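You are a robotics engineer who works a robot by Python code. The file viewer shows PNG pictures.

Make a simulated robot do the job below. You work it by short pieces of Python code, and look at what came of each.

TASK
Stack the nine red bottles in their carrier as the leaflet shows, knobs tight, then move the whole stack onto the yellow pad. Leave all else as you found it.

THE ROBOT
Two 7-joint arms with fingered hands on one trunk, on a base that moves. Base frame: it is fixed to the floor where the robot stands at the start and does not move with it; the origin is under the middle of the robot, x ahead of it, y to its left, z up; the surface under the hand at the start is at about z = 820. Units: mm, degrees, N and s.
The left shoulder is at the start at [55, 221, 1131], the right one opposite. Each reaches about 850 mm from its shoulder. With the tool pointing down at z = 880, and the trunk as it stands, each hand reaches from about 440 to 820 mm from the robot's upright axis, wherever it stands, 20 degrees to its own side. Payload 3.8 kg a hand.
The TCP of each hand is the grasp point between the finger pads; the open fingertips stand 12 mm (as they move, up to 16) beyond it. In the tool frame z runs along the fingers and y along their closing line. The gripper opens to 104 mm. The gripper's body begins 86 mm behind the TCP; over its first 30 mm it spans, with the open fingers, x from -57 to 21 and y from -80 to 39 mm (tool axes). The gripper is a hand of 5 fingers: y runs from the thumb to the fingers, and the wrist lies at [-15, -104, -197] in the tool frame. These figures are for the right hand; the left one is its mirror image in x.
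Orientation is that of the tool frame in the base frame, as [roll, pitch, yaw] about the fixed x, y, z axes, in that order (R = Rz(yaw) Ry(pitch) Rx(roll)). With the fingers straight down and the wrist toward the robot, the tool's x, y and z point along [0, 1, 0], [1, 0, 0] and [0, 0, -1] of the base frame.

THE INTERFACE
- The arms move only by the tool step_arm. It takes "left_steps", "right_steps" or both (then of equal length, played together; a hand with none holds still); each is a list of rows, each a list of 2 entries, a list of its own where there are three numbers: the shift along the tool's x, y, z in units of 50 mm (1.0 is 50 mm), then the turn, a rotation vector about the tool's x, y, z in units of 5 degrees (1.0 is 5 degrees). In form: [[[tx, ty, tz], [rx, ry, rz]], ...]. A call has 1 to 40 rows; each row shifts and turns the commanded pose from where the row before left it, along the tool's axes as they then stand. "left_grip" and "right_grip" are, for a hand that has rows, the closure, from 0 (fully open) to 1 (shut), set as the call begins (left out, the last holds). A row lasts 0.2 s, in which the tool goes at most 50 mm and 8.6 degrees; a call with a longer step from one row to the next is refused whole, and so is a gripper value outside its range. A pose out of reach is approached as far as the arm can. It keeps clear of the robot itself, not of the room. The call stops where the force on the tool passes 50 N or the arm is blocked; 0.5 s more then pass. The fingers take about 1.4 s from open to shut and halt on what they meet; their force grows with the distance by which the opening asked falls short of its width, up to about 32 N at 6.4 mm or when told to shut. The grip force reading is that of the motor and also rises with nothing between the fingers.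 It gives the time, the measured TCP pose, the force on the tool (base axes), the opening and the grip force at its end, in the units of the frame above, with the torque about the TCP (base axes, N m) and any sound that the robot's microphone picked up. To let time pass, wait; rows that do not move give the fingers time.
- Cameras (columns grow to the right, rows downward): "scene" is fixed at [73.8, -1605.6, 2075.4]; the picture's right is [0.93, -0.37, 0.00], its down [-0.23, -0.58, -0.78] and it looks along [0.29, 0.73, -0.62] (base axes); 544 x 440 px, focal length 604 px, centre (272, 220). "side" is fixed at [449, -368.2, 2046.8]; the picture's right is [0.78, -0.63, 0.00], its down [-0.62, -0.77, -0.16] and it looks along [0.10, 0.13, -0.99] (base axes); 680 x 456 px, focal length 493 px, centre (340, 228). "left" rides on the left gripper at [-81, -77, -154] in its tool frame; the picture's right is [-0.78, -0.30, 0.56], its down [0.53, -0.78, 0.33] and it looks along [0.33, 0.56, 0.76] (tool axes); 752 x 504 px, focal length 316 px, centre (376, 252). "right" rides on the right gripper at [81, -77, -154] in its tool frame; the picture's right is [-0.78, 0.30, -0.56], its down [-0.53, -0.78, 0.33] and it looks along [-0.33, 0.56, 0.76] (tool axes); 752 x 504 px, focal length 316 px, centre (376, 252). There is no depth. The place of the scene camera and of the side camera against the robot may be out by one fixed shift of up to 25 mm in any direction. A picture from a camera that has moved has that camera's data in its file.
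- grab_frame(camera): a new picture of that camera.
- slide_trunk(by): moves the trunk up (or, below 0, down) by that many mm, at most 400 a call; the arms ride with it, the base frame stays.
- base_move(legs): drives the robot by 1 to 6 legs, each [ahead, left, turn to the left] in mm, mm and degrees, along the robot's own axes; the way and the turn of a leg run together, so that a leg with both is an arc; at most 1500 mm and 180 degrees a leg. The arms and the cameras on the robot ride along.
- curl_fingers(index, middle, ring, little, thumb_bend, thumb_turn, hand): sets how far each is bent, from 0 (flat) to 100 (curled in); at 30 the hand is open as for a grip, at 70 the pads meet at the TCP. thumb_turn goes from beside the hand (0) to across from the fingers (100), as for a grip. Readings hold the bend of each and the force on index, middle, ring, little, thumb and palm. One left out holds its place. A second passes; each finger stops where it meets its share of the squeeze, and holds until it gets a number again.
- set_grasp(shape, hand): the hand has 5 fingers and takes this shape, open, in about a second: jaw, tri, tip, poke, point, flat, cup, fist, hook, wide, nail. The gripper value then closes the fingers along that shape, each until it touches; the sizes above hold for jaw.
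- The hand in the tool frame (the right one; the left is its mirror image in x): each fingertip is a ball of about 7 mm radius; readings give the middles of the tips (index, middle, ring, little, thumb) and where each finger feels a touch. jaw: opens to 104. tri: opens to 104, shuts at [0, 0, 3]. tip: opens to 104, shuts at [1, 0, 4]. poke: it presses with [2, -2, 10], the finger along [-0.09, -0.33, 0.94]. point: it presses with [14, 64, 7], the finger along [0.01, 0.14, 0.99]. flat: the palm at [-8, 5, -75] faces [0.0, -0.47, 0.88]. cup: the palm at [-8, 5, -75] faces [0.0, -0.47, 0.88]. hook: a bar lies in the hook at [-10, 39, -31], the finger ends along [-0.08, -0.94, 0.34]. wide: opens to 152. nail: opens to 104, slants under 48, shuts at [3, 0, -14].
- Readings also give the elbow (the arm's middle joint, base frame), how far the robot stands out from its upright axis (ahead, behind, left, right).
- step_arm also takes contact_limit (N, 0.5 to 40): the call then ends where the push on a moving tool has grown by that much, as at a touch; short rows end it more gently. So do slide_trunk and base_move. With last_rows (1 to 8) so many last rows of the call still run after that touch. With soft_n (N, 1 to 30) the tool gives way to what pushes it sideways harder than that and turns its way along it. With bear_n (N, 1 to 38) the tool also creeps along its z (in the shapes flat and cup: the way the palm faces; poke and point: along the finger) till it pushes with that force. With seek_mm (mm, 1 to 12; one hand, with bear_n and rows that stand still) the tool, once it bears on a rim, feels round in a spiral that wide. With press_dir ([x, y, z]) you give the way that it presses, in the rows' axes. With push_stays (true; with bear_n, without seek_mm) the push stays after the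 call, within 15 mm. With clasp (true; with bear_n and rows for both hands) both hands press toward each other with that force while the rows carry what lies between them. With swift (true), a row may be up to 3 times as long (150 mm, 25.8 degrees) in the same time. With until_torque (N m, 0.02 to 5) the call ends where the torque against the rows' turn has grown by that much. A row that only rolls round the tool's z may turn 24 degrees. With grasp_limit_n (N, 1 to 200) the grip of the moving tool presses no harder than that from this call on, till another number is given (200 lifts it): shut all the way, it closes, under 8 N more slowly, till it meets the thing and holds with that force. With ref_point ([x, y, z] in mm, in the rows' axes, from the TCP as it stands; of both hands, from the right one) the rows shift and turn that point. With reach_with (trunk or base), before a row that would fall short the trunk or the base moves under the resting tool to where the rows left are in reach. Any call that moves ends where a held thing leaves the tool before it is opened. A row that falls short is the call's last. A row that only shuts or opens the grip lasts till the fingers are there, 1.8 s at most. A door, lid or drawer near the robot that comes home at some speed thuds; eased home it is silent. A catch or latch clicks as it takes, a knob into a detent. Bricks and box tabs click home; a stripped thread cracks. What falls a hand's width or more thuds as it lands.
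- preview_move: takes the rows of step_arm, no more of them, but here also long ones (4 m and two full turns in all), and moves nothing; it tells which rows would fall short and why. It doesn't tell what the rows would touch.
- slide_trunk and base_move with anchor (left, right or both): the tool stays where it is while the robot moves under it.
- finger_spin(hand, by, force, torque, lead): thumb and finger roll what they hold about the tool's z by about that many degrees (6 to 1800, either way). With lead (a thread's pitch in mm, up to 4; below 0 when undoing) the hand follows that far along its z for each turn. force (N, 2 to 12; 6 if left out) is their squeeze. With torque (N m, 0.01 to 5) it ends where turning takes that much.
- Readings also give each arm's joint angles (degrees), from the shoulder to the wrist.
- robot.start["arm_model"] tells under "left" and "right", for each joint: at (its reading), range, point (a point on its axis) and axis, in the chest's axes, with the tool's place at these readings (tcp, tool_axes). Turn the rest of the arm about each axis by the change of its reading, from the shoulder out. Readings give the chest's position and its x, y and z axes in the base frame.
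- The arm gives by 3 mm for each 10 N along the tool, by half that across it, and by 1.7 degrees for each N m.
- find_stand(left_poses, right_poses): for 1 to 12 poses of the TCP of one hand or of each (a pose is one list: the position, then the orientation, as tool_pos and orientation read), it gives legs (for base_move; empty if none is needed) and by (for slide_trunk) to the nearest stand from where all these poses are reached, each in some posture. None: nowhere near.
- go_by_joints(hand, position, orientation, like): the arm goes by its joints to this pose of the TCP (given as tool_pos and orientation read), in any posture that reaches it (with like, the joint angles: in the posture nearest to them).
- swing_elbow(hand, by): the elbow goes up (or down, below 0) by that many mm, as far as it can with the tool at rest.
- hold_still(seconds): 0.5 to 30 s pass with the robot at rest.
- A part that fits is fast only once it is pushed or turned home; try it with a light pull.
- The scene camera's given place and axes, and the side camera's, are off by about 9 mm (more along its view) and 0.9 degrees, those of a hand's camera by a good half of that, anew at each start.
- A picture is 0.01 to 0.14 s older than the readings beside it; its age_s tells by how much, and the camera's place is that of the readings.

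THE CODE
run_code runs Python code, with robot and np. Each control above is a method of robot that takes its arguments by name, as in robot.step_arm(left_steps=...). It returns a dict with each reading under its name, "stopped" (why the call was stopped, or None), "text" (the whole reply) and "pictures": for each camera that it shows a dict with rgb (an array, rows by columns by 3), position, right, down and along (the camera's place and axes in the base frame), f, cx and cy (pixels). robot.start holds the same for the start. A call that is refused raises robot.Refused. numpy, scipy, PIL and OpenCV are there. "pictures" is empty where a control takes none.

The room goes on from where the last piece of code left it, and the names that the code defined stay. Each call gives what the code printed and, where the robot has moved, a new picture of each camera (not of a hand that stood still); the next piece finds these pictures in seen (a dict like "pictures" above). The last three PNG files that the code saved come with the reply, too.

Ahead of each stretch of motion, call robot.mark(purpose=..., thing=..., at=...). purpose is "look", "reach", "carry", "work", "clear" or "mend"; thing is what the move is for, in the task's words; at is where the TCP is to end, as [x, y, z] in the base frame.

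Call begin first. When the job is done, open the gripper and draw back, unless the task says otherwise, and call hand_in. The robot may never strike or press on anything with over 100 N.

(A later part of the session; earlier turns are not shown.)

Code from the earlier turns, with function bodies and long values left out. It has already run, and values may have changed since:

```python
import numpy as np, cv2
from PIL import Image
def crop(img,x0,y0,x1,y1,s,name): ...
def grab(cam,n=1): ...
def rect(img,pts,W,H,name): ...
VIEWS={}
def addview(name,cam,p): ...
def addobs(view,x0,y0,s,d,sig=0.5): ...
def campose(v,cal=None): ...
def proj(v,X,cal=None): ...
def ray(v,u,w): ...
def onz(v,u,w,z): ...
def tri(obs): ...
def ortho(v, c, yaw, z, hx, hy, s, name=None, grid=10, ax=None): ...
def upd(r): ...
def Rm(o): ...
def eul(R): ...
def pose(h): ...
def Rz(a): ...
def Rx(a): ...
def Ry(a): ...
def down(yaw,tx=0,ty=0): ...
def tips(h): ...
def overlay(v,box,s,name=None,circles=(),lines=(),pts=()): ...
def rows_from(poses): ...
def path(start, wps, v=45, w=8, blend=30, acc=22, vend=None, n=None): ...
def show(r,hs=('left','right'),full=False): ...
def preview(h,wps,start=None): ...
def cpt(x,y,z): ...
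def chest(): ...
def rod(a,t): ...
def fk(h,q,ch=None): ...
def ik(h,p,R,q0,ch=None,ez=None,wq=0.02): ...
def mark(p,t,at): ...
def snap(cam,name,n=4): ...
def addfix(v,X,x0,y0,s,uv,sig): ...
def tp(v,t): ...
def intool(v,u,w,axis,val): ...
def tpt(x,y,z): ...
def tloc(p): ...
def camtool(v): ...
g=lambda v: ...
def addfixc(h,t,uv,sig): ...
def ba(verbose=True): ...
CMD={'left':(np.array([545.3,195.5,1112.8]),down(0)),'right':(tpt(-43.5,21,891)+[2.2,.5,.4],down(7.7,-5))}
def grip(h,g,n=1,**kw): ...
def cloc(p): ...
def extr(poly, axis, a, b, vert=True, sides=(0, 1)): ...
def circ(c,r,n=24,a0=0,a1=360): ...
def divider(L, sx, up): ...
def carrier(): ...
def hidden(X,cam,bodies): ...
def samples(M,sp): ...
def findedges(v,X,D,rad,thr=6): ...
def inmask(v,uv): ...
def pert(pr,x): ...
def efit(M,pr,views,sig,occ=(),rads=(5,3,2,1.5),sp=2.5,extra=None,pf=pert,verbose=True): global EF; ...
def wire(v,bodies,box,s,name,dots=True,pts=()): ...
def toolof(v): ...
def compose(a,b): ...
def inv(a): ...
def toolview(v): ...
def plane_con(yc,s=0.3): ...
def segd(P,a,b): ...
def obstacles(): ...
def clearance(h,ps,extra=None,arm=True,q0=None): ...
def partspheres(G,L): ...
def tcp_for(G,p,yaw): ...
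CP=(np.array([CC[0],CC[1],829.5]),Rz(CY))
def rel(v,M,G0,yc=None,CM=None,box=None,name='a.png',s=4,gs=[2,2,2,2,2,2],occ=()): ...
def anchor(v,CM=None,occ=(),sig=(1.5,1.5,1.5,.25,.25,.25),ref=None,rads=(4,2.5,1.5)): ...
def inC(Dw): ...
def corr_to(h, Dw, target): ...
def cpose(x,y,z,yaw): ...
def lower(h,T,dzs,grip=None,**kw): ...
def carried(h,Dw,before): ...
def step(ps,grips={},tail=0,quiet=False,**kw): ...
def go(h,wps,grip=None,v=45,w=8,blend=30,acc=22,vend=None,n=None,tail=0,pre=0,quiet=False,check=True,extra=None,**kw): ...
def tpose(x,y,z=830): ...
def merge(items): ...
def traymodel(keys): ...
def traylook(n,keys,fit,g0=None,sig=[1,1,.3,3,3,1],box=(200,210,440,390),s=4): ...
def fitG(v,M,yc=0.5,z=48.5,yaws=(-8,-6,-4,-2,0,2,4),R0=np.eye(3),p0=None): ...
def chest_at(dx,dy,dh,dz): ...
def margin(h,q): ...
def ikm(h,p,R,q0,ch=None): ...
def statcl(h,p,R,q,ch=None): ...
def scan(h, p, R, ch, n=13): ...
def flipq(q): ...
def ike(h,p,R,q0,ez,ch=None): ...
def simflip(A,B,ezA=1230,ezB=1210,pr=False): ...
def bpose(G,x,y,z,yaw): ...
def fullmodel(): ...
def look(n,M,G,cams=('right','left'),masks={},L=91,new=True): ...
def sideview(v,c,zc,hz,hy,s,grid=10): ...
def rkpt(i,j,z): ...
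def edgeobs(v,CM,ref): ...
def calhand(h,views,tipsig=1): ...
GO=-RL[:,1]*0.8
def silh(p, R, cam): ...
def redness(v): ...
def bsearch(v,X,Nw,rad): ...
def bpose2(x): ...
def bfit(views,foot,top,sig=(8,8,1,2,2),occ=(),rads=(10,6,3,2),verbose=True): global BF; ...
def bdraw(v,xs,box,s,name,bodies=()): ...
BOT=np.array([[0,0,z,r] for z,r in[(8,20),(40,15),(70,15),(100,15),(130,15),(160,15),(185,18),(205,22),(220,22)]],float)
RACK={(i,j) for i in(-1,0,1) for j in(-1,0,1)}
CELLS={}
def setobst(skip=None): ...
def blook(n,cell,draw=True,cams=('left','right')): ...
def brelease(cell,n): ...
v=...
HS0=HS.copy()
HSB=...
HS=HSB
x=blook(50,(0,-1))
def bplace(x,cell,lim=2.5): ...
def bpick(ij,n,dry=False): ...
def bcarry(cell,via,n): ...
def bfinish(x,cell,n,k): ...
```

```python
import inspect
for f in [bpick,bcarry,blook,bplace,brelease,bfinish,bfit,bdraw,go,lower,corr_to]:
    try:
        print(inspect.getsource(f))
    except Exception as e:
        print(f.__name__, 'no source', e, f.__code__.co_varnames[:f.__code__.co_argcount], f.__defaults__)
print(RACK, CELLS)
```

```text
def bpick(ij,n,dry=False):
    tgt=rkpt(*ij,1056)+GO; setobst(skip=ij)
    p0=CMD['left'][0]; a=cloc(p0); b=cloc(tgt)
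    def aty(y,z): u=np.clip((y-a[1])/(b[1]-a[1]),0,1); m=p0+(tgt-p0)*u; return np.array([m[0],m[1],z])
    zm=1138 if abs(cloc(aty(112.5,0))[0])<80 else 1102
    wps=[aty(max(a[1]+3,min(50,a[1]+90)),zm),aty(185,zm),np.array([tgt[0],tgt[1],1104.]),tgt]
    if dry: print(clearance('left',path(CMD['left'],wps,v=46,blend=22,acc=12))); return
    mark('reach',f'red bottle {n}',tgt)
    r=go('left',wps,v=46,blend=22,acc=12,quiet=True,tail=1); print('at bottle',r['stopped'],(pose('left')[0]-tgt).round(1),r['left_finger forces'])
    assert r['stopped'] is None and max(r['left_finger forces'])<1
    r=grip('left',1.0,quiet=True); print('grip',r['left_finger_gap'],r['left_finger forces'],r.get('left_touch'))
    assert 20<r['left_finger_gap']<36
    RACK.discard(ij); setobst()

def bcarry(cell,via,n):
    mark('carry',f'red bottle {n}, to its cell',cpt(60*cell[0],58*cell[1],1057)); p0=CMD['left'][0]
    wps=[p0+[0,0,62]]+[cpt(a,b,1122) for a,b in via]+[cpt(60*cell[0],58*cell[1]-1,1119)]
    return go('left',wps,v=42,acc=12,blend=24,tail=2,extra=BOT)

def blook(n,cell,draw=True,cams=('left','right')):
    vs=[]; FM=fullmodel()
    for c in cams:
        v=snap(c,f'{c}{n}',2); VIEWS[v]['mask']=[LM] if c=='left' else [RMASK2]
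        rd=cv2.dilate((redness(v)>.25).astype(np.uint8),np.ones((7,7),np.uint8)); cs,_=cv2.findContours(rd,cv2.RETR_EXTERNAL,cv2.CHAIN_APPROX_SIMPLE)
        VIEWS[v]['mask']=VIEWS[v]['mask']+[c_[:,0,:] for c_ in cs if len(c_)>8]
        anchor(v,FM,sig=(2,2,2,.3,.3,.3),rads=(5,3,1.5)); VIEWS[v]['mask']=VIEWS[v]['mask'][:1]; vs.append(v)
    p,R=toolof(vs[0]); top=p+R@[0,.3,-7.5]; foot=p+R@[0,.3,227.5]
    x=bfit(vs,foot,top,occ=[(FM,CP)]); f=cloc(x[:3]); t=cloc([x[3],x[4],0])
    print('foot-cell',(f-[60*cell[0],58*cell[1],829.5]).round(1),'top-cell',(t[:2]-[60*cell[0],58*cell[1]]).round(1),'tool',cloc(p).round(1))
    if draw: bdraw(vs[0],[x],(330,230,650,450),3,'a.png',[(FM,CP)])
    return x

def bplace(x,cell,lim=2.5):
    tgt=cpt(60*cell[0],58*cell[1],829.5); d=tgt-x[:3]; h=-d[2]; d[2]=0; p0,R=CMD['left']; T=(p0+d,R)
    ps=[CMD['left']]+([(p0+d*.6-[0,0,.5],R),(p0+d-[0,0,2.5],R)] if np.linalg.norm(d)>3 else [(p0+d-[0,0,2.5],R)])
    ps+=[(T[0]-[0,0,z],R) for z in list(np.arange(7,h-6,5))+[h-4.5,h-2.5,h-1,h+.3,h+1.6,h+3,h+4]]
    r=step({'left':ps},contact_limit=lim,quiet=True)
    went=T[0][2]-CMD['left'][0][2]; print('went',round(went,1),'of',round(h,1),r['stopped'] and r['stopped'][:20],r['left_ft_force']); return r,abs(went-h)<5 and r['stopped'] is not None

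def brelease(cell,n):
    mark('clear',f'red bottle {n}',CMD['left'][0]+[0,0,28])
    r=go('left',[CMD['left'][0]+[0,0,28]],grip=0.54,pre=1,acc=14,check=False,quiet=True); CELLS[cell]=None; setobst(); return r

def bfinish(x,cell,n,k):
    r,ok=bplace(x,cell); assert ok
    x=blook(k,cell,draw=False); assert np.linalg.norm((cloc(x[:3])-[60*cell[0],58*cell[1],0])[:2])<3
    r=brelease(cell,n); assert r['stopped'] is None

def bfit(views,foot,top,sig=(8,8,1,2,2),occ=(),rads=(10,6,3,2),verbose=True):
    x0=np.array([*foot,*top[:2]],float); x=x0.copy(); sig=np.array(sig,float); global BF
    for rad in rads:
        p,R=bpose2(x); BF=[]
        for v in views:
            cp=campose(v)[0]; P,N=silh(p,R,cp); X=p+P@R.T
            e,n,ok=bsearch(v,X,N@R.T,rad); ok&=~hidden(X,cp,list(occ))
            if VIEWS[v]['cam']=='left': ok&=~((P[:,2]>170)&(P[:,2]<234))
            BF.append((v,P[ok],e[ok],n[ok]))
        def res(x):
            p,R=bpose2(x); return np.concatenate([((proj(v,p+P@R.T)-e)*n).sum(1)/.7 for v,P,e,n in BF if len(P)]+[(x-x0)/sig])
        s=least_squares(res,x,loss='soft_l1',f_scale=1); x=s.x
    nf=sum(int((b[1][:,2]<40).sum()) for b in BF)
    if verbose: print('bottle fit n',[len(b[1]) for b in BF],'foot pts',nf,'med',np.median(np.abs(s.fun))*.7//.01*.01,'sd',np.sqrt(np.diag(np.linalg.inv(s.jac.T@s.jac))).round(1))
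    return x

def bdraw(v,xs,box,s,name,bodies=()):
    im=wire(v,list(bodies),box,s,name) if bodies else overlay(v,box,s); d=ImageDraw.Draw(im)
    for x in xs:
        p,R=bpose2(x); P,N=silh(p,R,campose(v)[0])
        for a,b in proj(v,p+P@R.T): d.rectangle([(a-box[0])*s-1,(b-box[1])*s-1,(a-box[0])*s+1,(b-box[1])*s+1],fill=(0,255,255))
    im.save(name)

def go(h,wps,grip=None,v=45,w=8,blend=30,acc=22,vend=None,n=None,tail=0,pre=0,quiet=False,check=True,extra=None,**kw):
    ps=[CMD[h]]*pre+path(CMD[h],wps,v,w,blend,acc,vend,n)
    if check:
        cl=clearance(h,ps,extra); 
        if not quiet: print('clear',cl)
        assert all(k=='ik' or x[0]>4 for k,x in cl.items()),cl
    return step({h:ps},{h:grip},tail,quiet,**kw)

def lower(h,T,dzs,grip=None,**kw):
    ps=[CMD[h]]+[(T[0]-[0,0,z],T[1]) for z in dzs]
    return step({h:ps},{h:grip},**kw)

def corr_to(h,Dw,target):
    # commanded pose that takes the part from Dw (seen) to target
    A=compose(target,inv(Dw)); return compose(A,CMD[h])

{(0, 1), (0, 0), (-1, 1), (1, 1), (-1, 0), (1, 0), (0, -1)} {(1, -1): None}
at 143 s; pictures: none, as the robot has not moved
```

```python
x=blook(52,(0,-1),draw=True)
crop('left52',(330,230,650,450),3,'b.png') if False else None
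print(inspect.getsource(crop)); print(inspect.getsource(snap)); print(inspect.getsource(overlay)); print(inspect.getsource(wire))
Image.fromarray(VIEWS['right52']['rgb'].astype(np.uint8)).resize((1504,1008),Image.LANCZOS).save('b.png')
v=snap('side','side52',2); crop(v,(200,120,420,300),5,'c.png')
```

```text
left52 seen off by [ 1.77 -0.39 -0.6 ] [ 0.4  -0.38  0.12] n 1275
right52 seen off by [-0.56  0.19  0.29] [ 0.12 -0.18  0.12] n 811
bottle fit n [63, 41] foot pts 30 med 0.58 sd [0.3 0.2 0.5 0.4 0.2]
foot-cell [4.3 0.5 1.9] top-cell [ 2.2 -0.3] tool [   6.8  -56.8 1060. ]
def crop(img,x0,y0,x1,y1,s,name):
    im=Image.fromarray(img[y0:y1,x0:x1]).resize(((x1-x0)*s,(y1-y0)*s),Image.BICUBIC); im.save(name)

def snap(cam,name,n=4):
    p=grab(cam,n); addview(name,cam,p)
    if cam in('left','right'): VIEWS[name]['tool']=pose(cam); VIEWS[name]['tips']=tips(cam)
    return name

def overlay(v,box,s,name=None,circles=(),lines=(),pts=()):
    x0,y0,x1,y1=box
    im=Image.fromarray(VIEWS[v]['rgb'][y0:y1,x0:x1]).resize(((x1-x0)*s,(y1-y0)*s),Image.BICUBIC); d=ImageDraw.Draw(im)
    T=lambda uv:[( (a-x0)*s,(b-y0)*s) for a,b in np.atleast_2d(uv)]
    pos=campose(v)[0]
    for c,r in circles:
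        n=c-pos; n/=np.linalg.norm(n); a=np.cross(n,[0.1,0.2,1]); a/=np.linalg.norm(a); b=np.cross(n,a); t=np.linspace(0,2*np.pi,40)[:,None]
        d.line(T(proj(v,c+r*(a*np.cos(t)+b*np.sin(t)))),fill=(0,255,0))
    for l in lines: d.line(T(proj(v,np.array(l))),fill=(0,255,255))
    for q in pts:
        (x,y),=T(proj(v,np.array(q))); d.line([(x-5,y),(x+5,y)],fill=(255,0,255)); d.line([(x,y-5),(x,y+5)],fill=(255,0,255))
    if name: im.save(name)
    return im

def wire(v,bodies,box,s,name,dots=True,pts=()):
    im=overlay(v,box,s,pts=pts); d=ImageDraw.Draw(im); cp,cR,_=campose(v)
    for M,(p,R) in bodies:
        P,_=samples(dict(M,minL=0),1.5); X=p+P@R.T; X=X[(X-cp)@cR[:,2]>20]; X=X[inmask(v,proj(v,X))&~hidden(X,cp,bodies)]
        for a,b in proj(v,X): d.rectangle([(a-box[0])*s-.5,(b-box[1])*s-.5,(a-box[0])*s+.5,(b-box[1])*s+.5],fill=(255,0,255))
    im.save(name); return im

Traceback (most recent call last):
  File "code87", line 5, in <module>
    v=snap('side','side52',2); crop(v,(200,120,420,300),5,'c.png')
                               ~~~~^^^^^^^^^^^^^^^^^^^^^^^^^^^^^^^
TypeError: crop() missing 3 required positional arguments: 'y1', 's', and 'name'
at 143 s; pictures: a.png, b.png
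```

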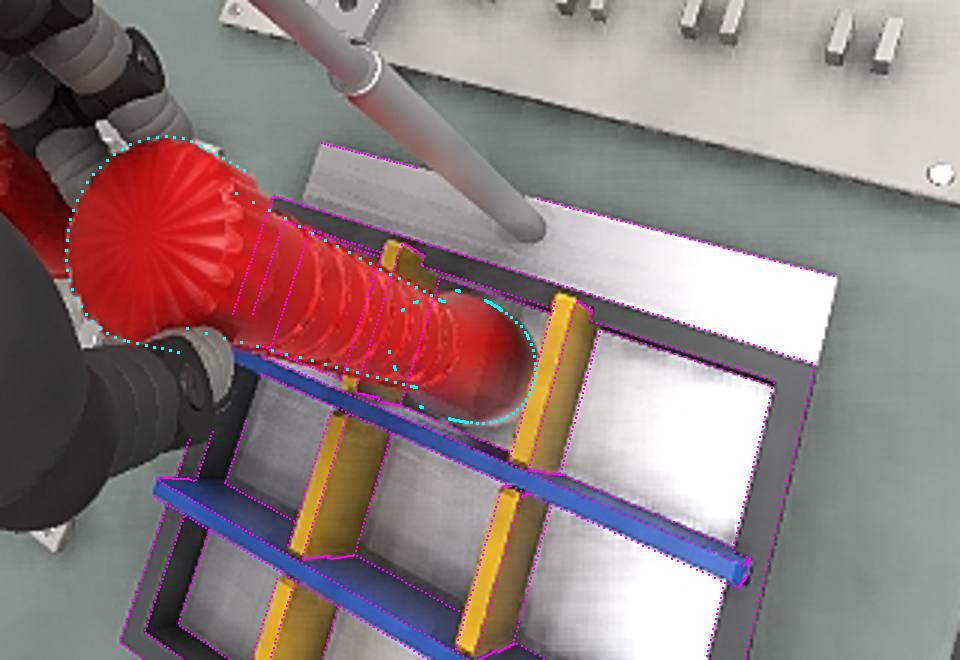

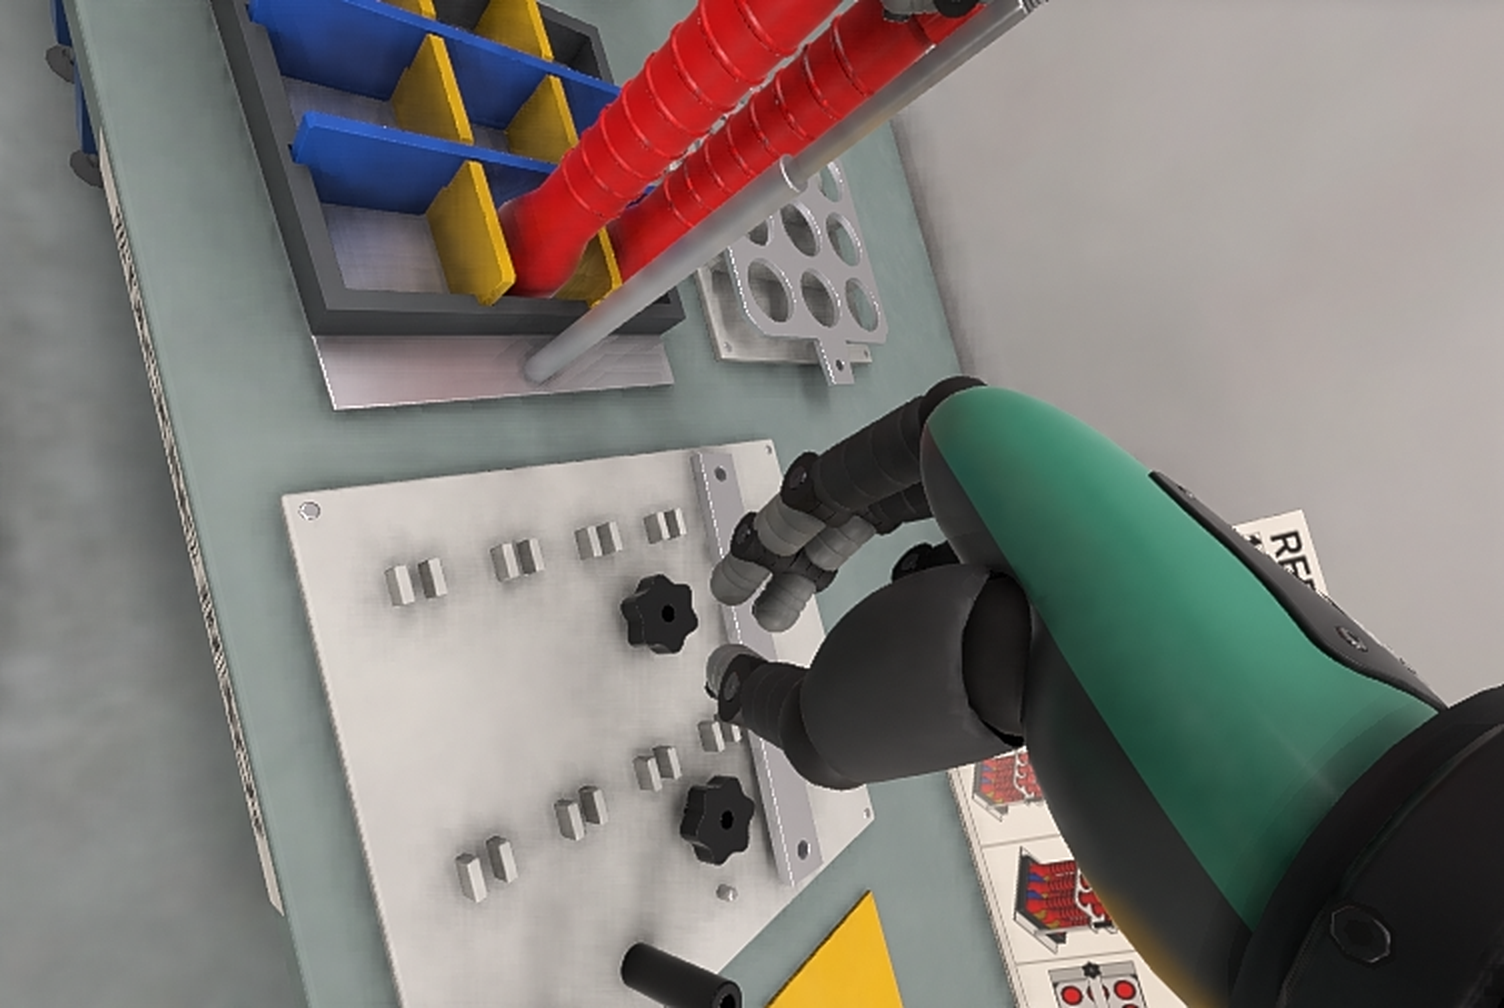

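```python
FM=fullmodel()
bdraw('right52',[x],(200,0,460,190),5,'a.png',[(FM,CP)])
v=snap('side','side52',2); overlay(v,(200,120,420,300),5,'c.png')
Image.fromarray(VIEWS['left52']['rgb'][280:410,420:560].astype(np.uint8)).resize((1120,1040),Image.BICUBIC).save('b.png')
```

```text
at 143 s; pictures: a.png, c.png, b.png
```

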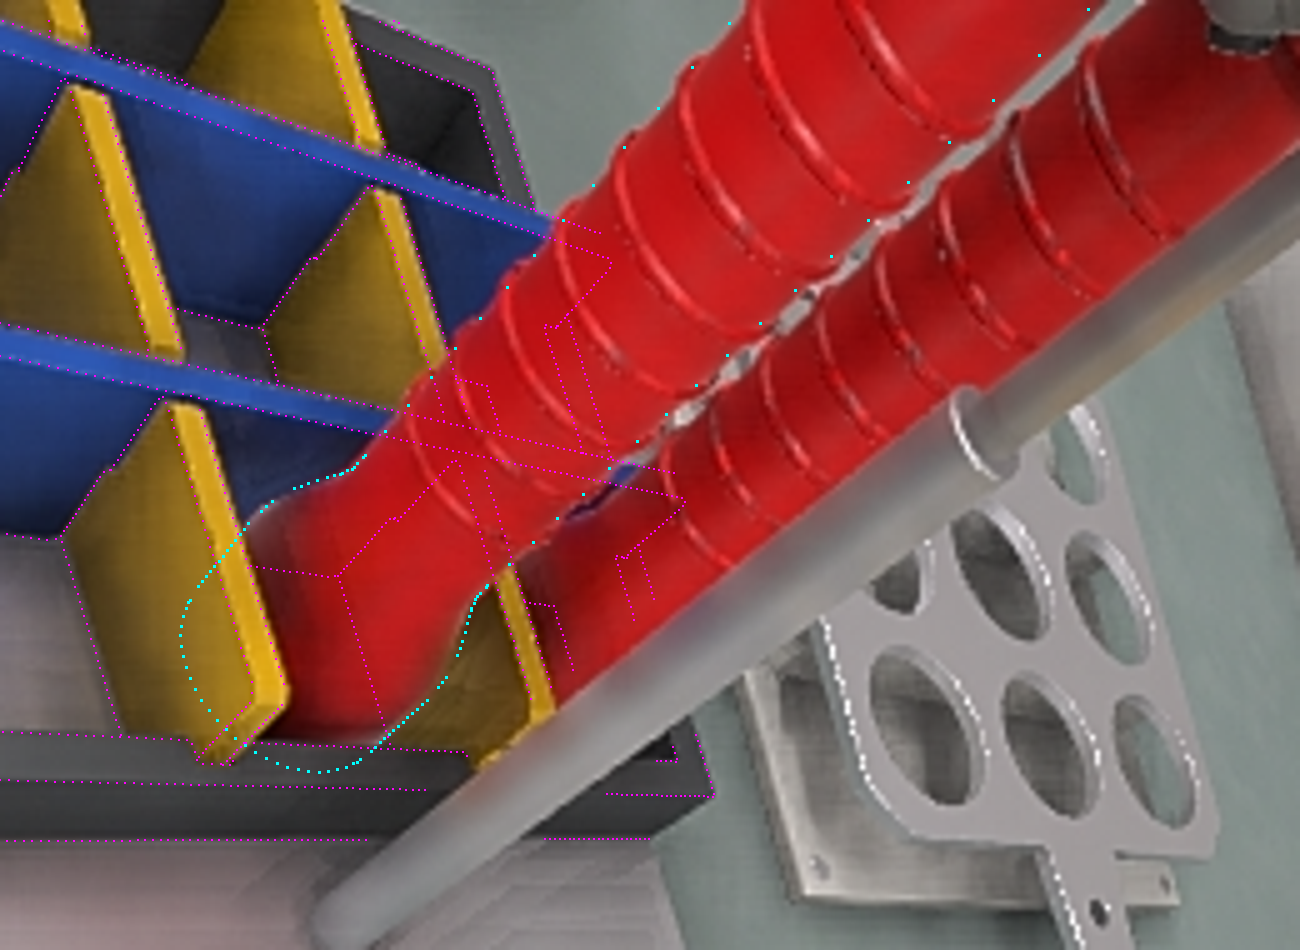

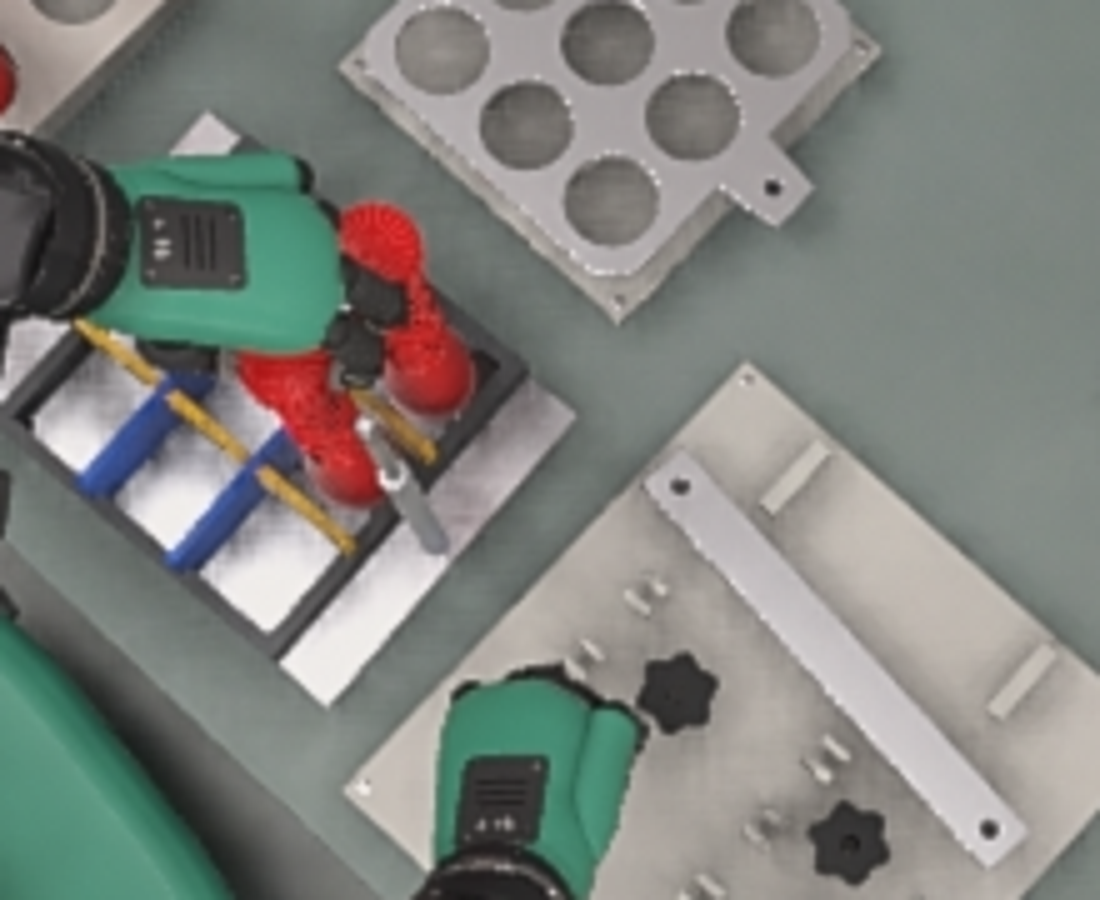

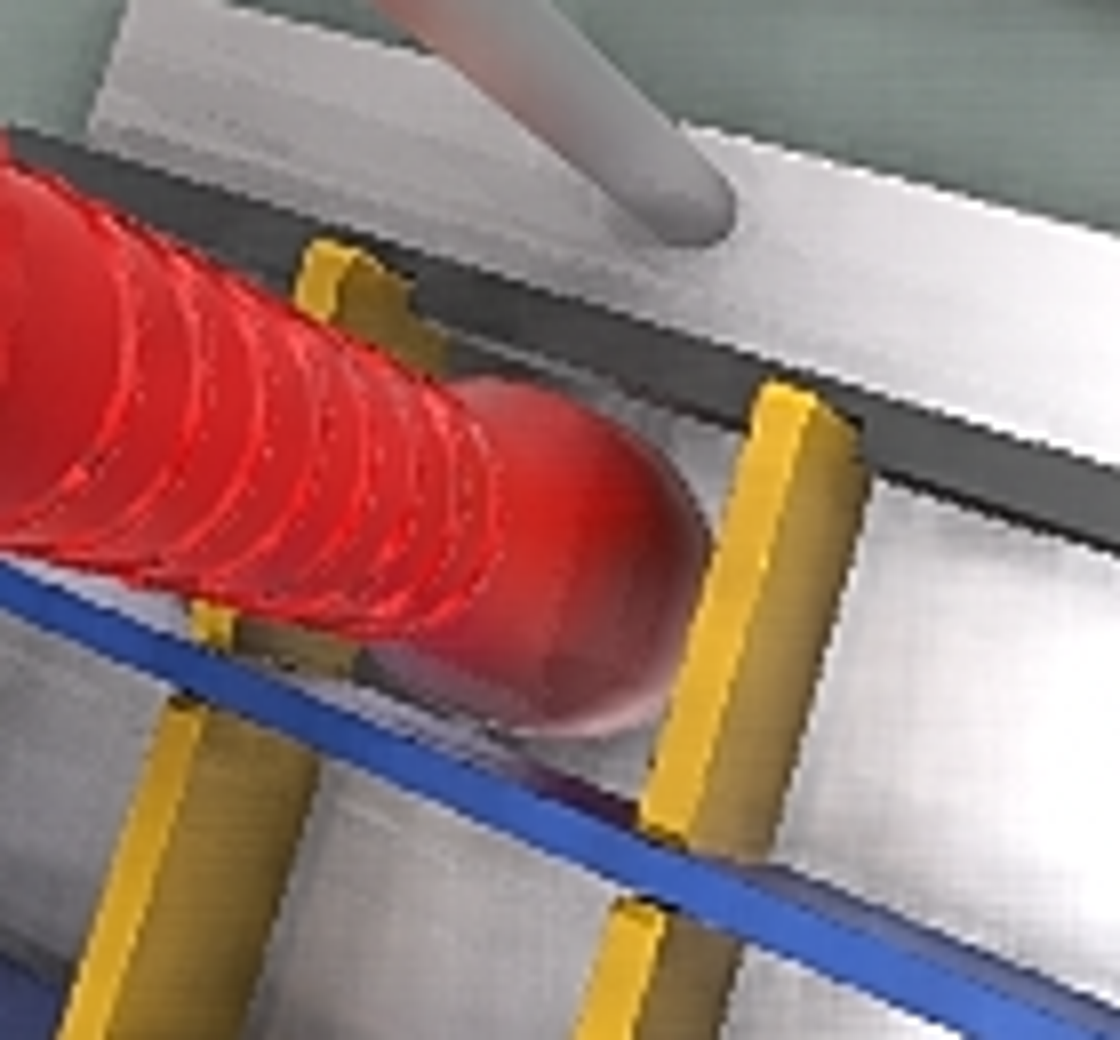

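```python
for v in ['right51','right52']:
    x2=bfit([v],cpt(2,-57.5,829.5),cpt(2,-58,1064),sig=(8,1,.3,8,1),occ=[(FM,CP)])
    print(cloc(x2[:3]).round(1),cloc([x2[3],x2[4],0]).round(1))
bdraw('right52',[x2],(200,0,460,190),5,'a.png',[(FM,CP)])
x1=bfit(['side52'],cpt(60,-58,829.5),cpt(60,-58,1064),sig=(8,8,.3,8,8),occ=[(FM,CP)]); print(cloc(x1[:3]).round(1),cloc([x1[3],x1[4],0]).round(1))
```

```text
bottle fit n [35] foot pts 3 med 0.41000000000000003 sd [1.5 1.5 0.3 1.8 1.7]
[  0.9 -58.4 829.5] [  3.  -59.5   0. ]
bottle fit n [35] foot pts 3 med 0.44 sd [1.5 1.6 0.3 1.8 1.8]
[  0.9 -58.5 829.5] [  2.7 -59.5   0. ]
bottle fit n [120] foot pts 42 med 0.41000000000000003 sd [0.4 0.5 0.3 0.4 0.5]
[ 64.7 -53.2 829.5] [ 63.9 -57.7   0. ]
at 143 s; pictures: a.png
```

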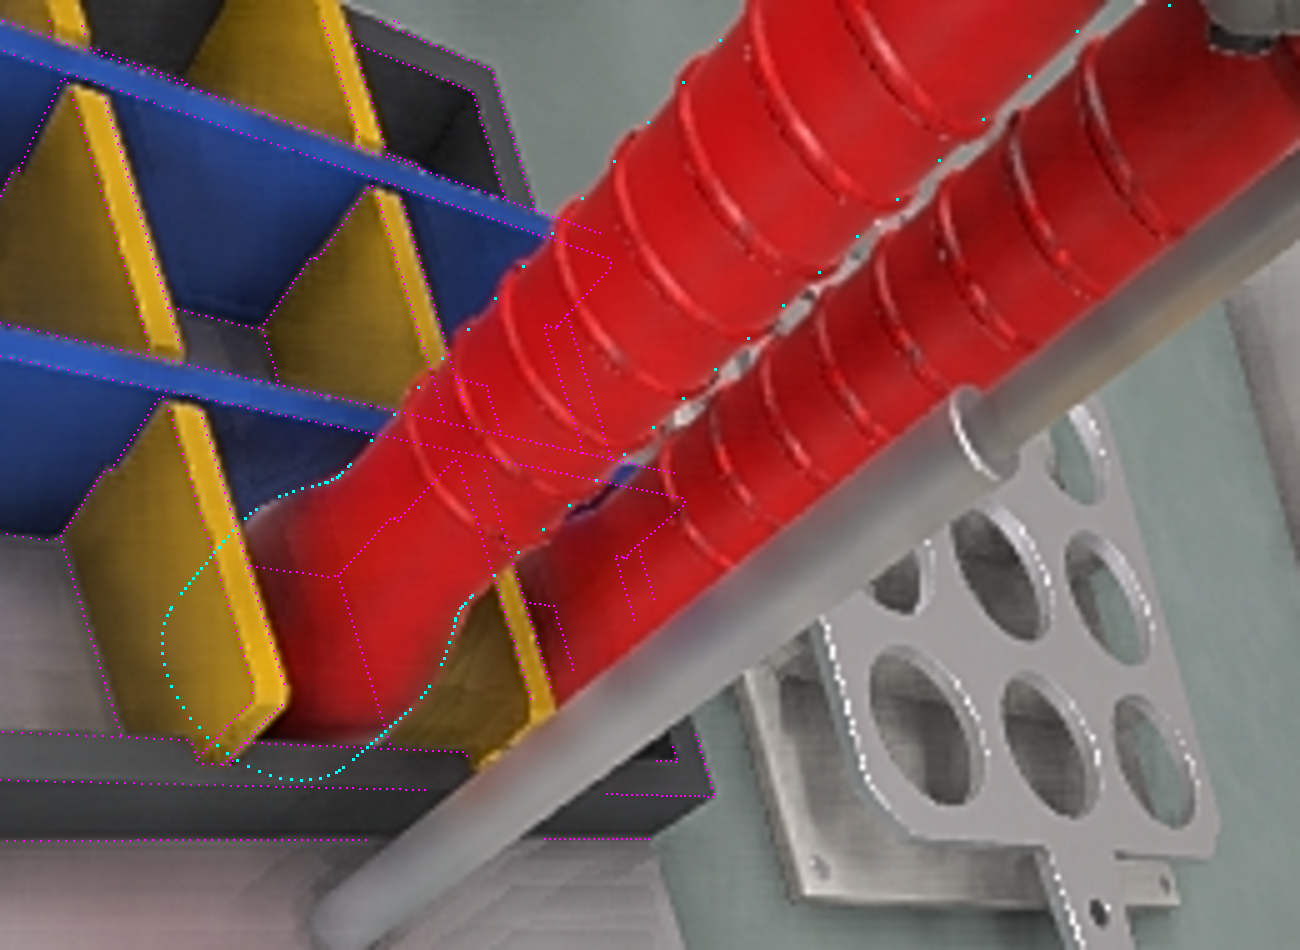

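```python
r=brelease((0,-1),2); assert r['stopped'] is None
bpick((0,-1),3,dry=True)
bpick((0,-1),3)
r=bcarry((-1,-1),[(-58,125),(-60,40)],3)
x=blook(53,(-1,-1))
```

```text
{'rodL': (11, 5, 6), 'rodR': (18, 0, 0), 'b00': (29, 11, 6), 'b-10': (43, 11, 6), 'b10': (46, 11, 12), 'c1-1': (22, 0, 1)}
at bottle None [ 1.3  0.6 -1.9] [0.0, 0.0, 0.0, 0.0, 0.0, 0.0]
grip 25.7 [16.2, 14.0, 0.1, 0.0, 30.8, 0.0] [[-7.2, 17.3, 3.2], [8.5, 18.0, 2.3], None, None, [0.9, -19.3, 3.1]]
clear {'rodL': (4, 5, 1), 'rodR': (28, 11, 3), 'b00': (30, 0, 6), 'b-10': (44, 0, 6), 'b10': (48, 0, 12), 'c0-1': (19, 11, 26)}
Traceback (most recent call last):
  File "code90", line 4, in <module>
    r=bcarry((-1,-1),[(-58,125),(-60,40)],3)
  File "code85", line 24, in bcarry
    return go('left',wps,v=42,acc=12,blend=24,tail=2,extra=BOT)
  File "code32", line 31, in go
    assert all(k=='ik' or x[0]>4 for k,x in cl.items()),cl
           ~~~^^^^^^^^^^^^^^^^^^^^^^^^^^^^^^^^^^^^^^^^^
AssertionError: {'rodL': (4, 5, 1), 'rodR': (28, 11, 3), 'b00': (30, 0, 6), 'b-10': (44, 0, 6), 'b10': (48, 0, 12), 'c0-1': (19, 11, 26)}
at 149 s; pictures: scene, left, side
```

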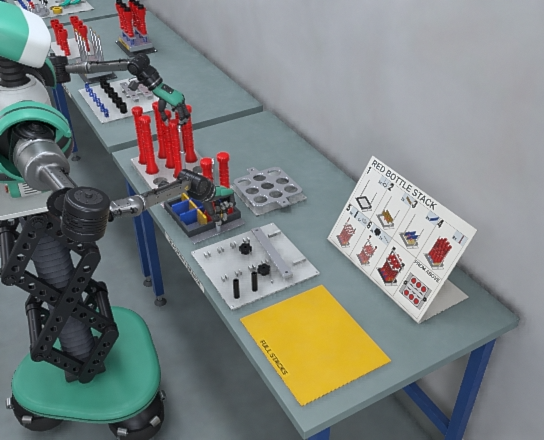

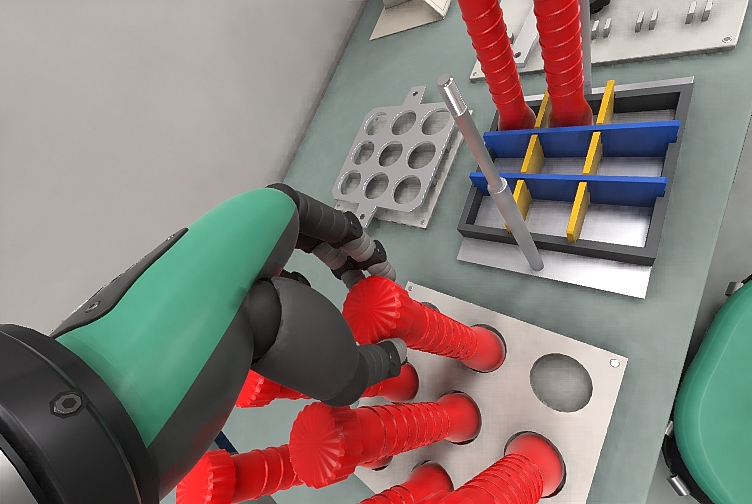

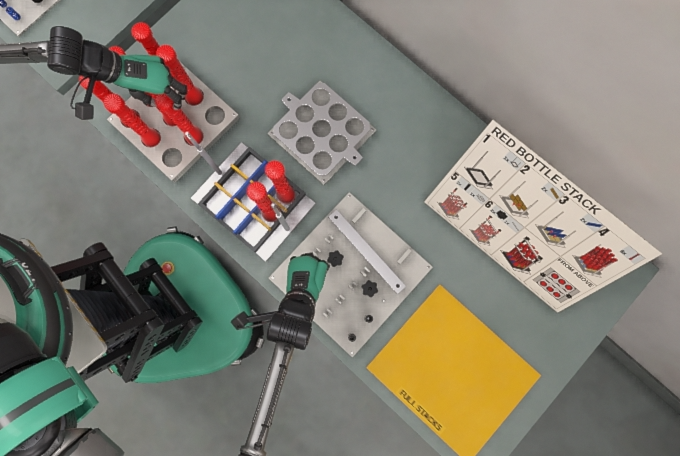

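```python
def bplan(cell,via):
    p0=CMD['left'][0]; wps=[p0+[0,0,62]]+[cpt(a,b,1122) for a,b in via]+[cpt(60*cell[0],58*cell[1]-1,1119)]
    return clearance('left',path(CMD['left'],wps,42,8,24,12),BOT)
print(cloc(CMD['left'][0]))
for via in ([(-70,135),(-66,50)],[(-72,140)],[(-76,140),(-70,60)]): print(via,bplan((-1,-1),via))
via=[(-72,140)]
assert bplan((-1,-1),via)['rodL'][0]>12
r=bcarry((-1,-1),via,3)
x=blook(53,(-1,-1))
```

```text
[  26.14  220.41 1056.  ]
[(-70, 135), (-66, 50)] {'rodL': (15, 5, 2), 'rodR': (28, 12, 3), 'b00': (29, 0, 6), 'b-10': (44, 0, 6), 'b10': (48, 0, 12), 'c0-1': (19, 12, 26)}
[(-72, 140)] {'rodL': (17, 5, 2), 'rodR': (28, 12, 3), 'b00': (29, 0, 6), 'b-10': (44, 0, 6), 'b10': (48, 0, 12), 'c0-1': (19, 12, 26)}
[(-76, 140), (-70, 60)] {'rodL': (19, 5, 2), 'rodR': (28, 12, 3), 'b00': (29, 0, 6), 'b-10': (44, 0, 6), 'b10': (48, 0, 12), 'c0-1': (19, 12, 26)}
clear {'rodL': (17, 5, 2), 'rodR': (28, 12, 3), 'b00': (29, 0, 6), 'b-10': (44, 0, 6), 'b10': (48, 0, 12), 'c0-1': (19, 12, 26)}
t 152.2 stopped: None
left [415.2, -90.3, 1116.6] [-179.9, -0.1, 55.7] F [-0.2, -0.3, -1.2] T [0.0, -0.01, 0.01] gap 24.6 ff [16.1, 14.8, 0.0, 0.0, 30.3, 0.0] err [-1.2  0.2 -2.4] rows 13 q [ 62  15 -61 111  41 -91  42]
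left53 seen off by [2.64 0.31 1.2 ] [ 0.48 -0.31  0.05] n 1041
right53 seen off by [-0.37 -0.03  0.23] [-0.11 -0.31  0.  ] n 474
bottle fit n [78, 80] foot pts 106 med 0.44 sd [0.1 0.2 0.3 0.4 0.2]
foot-cell [ 1.6  0.6 62.1] top-cell [-0.3  2.3] tool [ -59.3  -55.9 1116.5]
at 152 s; pictures: scene, left, side, a.png
```

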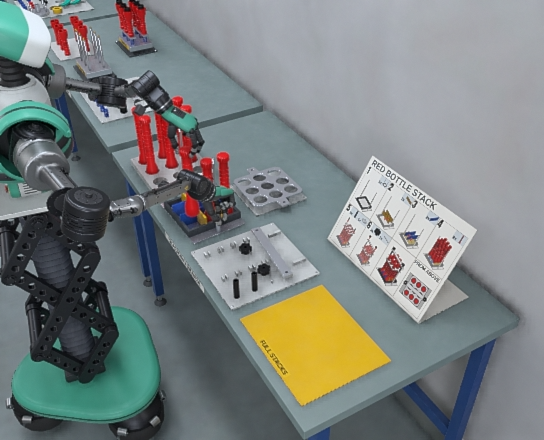

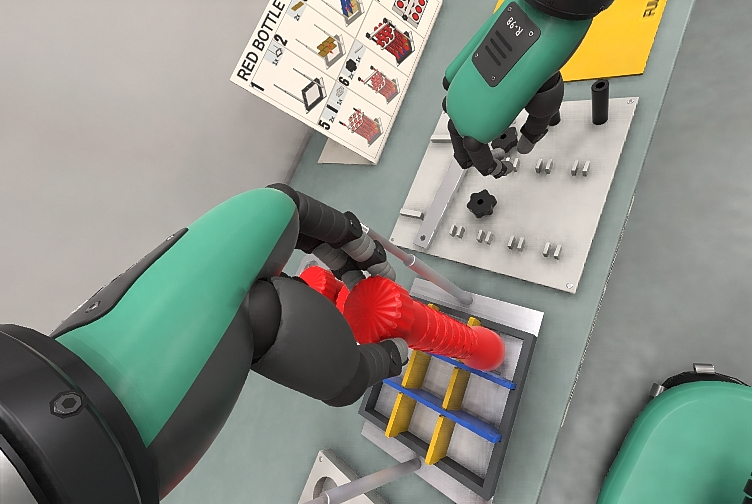

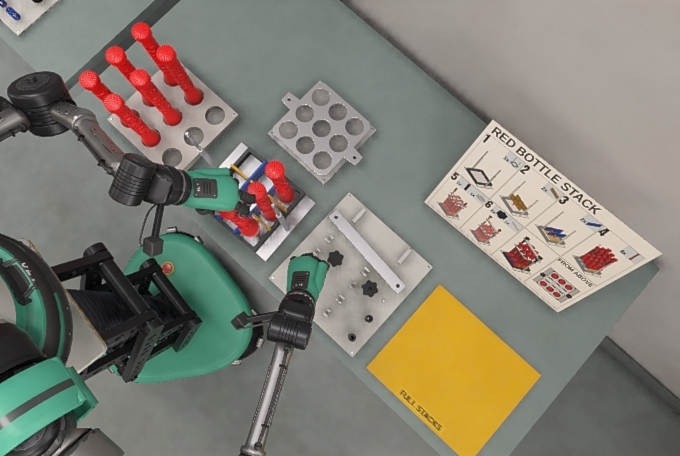

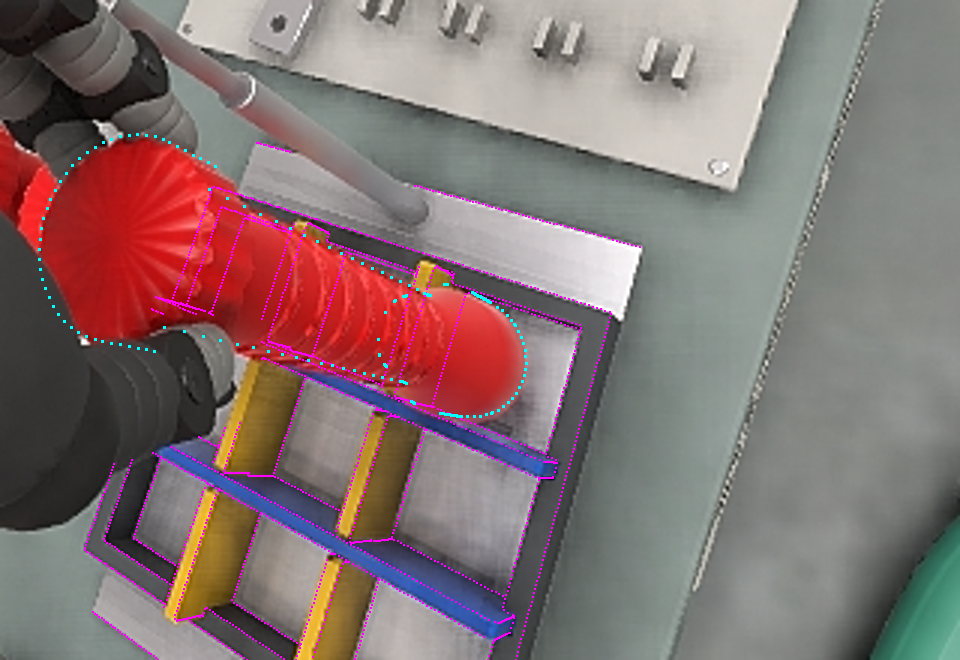

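```python
def bcheck(k,cell):
    x=blook(k,cell,draw=False); f=cloc(x[:3]); t=cloc([x[3],x[4],0]); FM=fullmodel()
    x2=bfit([f'right{k}'],cpt(60*cell[0],f[1],829.5),cpt(t[0],t[1],1064),sig=(5,1,.3,3,1),occ=[(FM,CP)])
    f2=cloc(x2[:3]); print('right only foot-cell',(f2[:2]-[60*cell[0],58*cell[1]]).round(1))
    e1=f[:2]-[60*cell[0],58*cell[1]]; e2=f2[:2]-[60*cell[0],58*cell[1]]
    return min(np.linalg.norm(e1),np.linalg.norm((e1+e2)/2))
def bfinish(x,cell,n,k):
    r,ok=bplace(x,cell); assert ok
    e=bcheck(k,cell); assert e<3.3,e
    r=brelease(cell,n); assert r['stopped'] is None
bfinish(x,(-1,-1),3,54)
bpick((1,0),4,dry=True)
```

```text
went 65.7 of 62.1 stopped in row 18 (l [-0.1, -0.7, 1.4]
left54 seen off by [1.   2.03 0.55] [ 0.58 -0.17  0.23] n 918
right54 seen off by [-0.45  0.09  0.26] [ 0.15 -0.26  0.05] n 443
bottle fit n [60, 43] foot pts 49 med 0.36 sd [0.2 0.2 0.5 0.4 0.2]
foot-cell [-1.5  0.1  2. ] top-cell [-4.6 -0.1] tool [ -60.5  -57.2 1054.4]
bottle fit n [51] foot pts 24 med 0.33 sd [0.5 0.8 0.3 2.1 2.9]
right only foot-cell [-1.8  1. ]
{'rodL': (13, 5, 6), 'rodR': (22, 0, 5), 'b01': (43, 13, 6), 'b00': (26, 13, 6), 'b11': (29, 13, 6), 'c0-1': (20, 1, 1), 'c-1-1': (18, 0, 1)}
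at 159 s; pictures: scene, left, side
```

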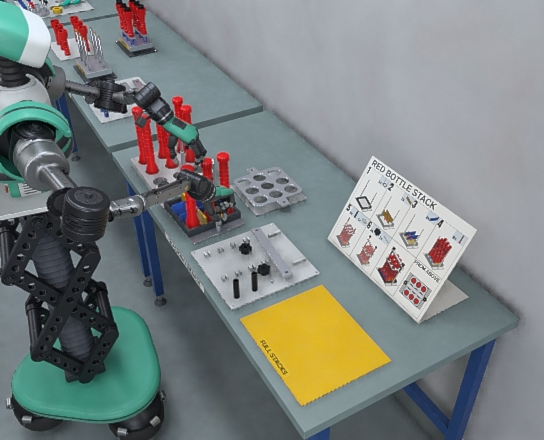

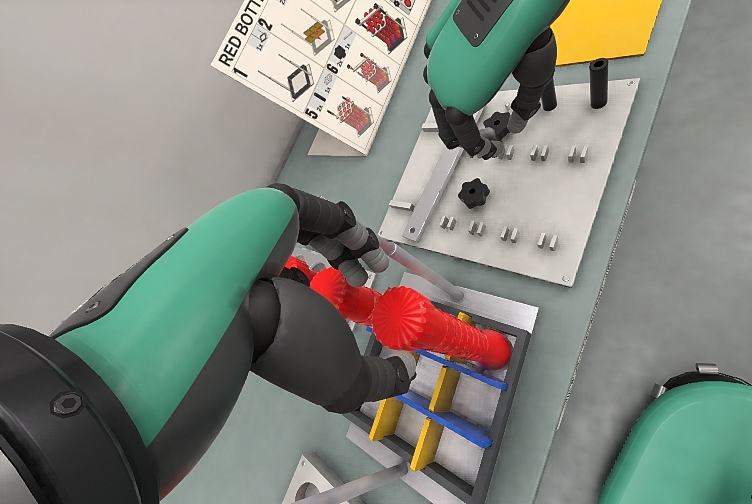

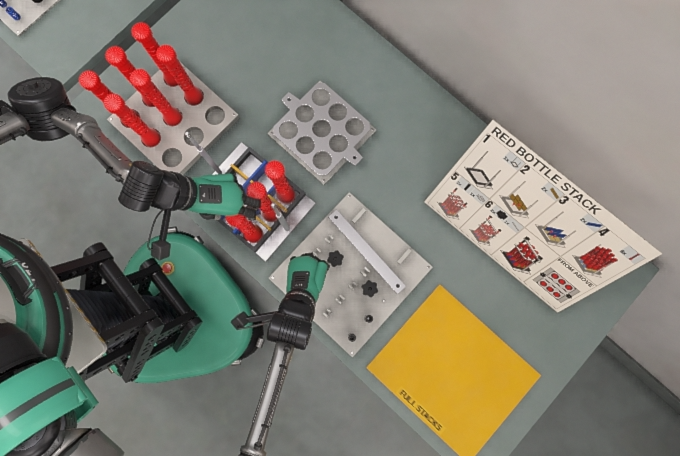

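```python
bpick((1,0),4)
print(cloc(CMD['left'][0]))
for via in ([(68,130)],[(72,130)]): print(via,bplan((1,0),via))
via=[(70,130)]
r=bcarry((1,0),via,4)
x=blook(55,(1,0))
```

```text
at bottle None [ 2.6 -0.1  2.9] [0.1, 0.0, 0.0, 0.1, 0.0, 0.0]
grip 32.0 [5.9, 7.9, 0.0, 0.0, 13.8, 0.0] [[-7.1, 18.5, 4.3], [7.0, 17.9, 3.7], None, None, [-0.7, -19.2, 2.9]]
[ 104.81  291.56 1056.  ]
[(68, 130)] {'rodL': (26, 8, 6), 'b01': (44, 0, 6), 'b00': (26, 0, 6), 'b11': (29, 0, 6), 'c1-1': (15, 11, 26), 'c0-1': (41, 11, 26)}
[(72, 130)] {'rodL': (29, 8, 6), 'b01': (44, 0, 6), 'b00': (26, 0, 6), 'b11': (29, 0, 6), 'c1-1': (15, 11, 26), 'c0-1': (41, 11, 26)}
clear {'rodL': (28, 8, 6), 'b01': (44, 0, 6), 'b00': (26, 0, 6), 'b11': (29, 0, 6), 'c1-1': (15, 11, 26), 'c0-1': (41, 11, 26)}
t 166.9 stopped: None
left [524.7, -11.6, 1120.6] [-179.9, 0.0, 55.7] F [0.4, -0.7, 0.1] T [0.01, 0.02, -0.01] gap 26.5 ff [14.0, 16.4, 0.0, 0.1, 29.2, 0.1] err [ 1.  -0.1  1.6] rows 12 q [ 63  21 -52  96  49 -83  22]
left55 seen off by [1.91 1.81 0.87] [ 0.4  -0.48  0.08] n 1266
right55 seen off by [-0.46  0.02  0.27] [ 0.09 -0.22  0.09] n 455
bottle fit n [75, 41] foot pts 64 med 0.23 sd [0.2 0.2 0.4 0.4 0.2]
foot-cell [-2.8 -2.  60.2] top-cell [1.7 0.5] tool [  63.3    0.8 1119.6]
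at 167 s; pictures: scene, left, side, a.png
```

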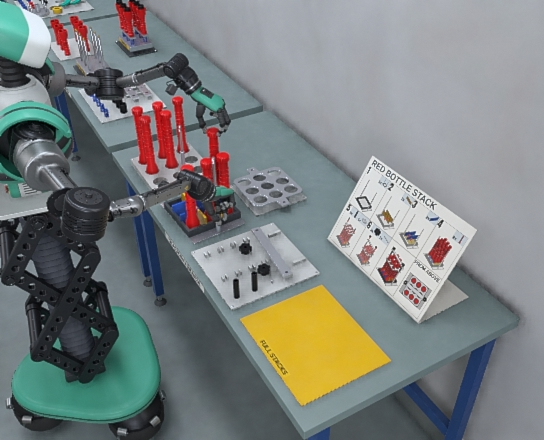

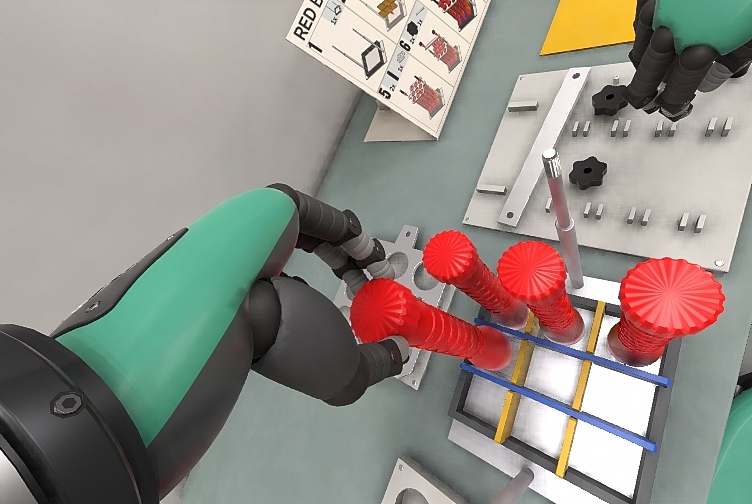

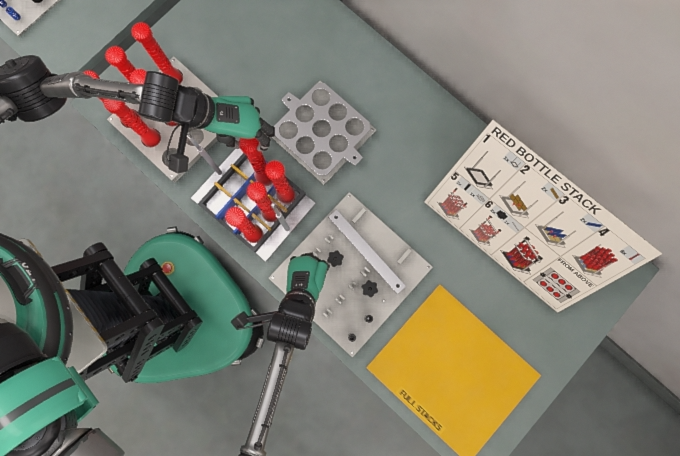

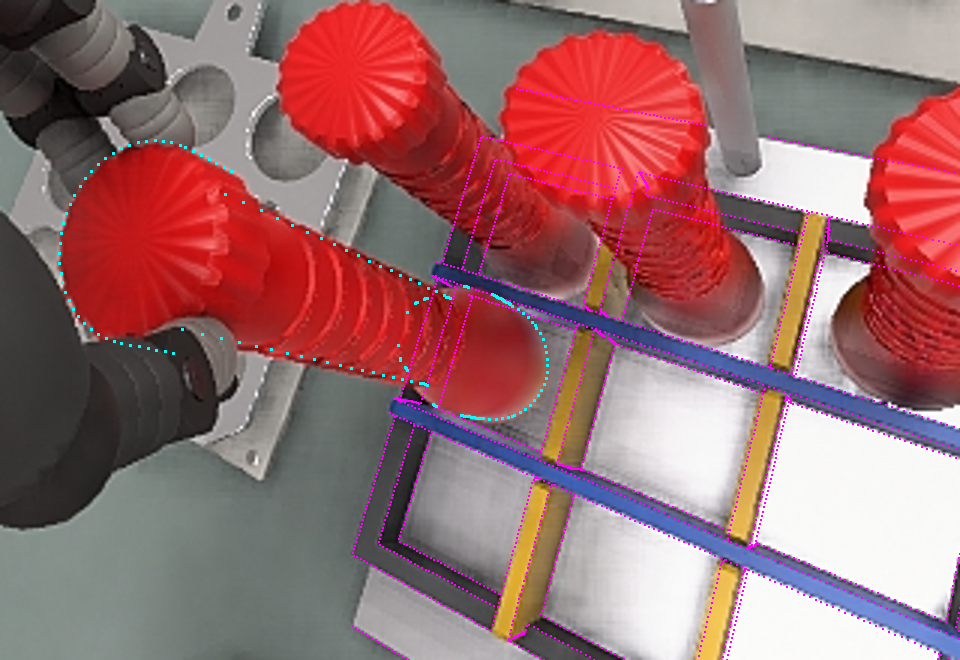

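```python
bfinish(x,(1,0),4,56)
bpick((-1,0),5,dry=True)
```

```text
went 59.0 of 60.2 stopped in row 19 (l [-0.2, -0.3, 0.6]
left56 seen off by [1.07 1.57 1.84] [ 0.31 -0.47  0.2 ] n 1260
right56 seen off by [-0.44  0.1   0.12] [ 0.1  -0.25  0.07] n 462
bottle fit n [43, 22] foot pts 6 med 0.39 sd [0.5 0.4 0.8 0.7 0.2]
foot-cell [-1.7 -3.1  5.4] top-cell [-2.2  2.2] tool [  64.4    1.9 1059.3]
bottle fit n [21] foot pts 2 med 0.44 sd [1.1 1.  0.3 1.6 1. ]
right only foot-cell [-2.7 -2.6]
Traceback (most recent call last):
  File "code94", line 1, in <module>
    bfinish(x,(1,0),4,56)
    ~~~~~~~^^^^^^^^^^^^^^
  File "code92", line 9, in bfinish
    e=bcheck(k,cell); assert e<3.3,e
                             ^^^^^
AssertionError: 3.5462478050686763
at 171 s; pictures: scene, left, side
```

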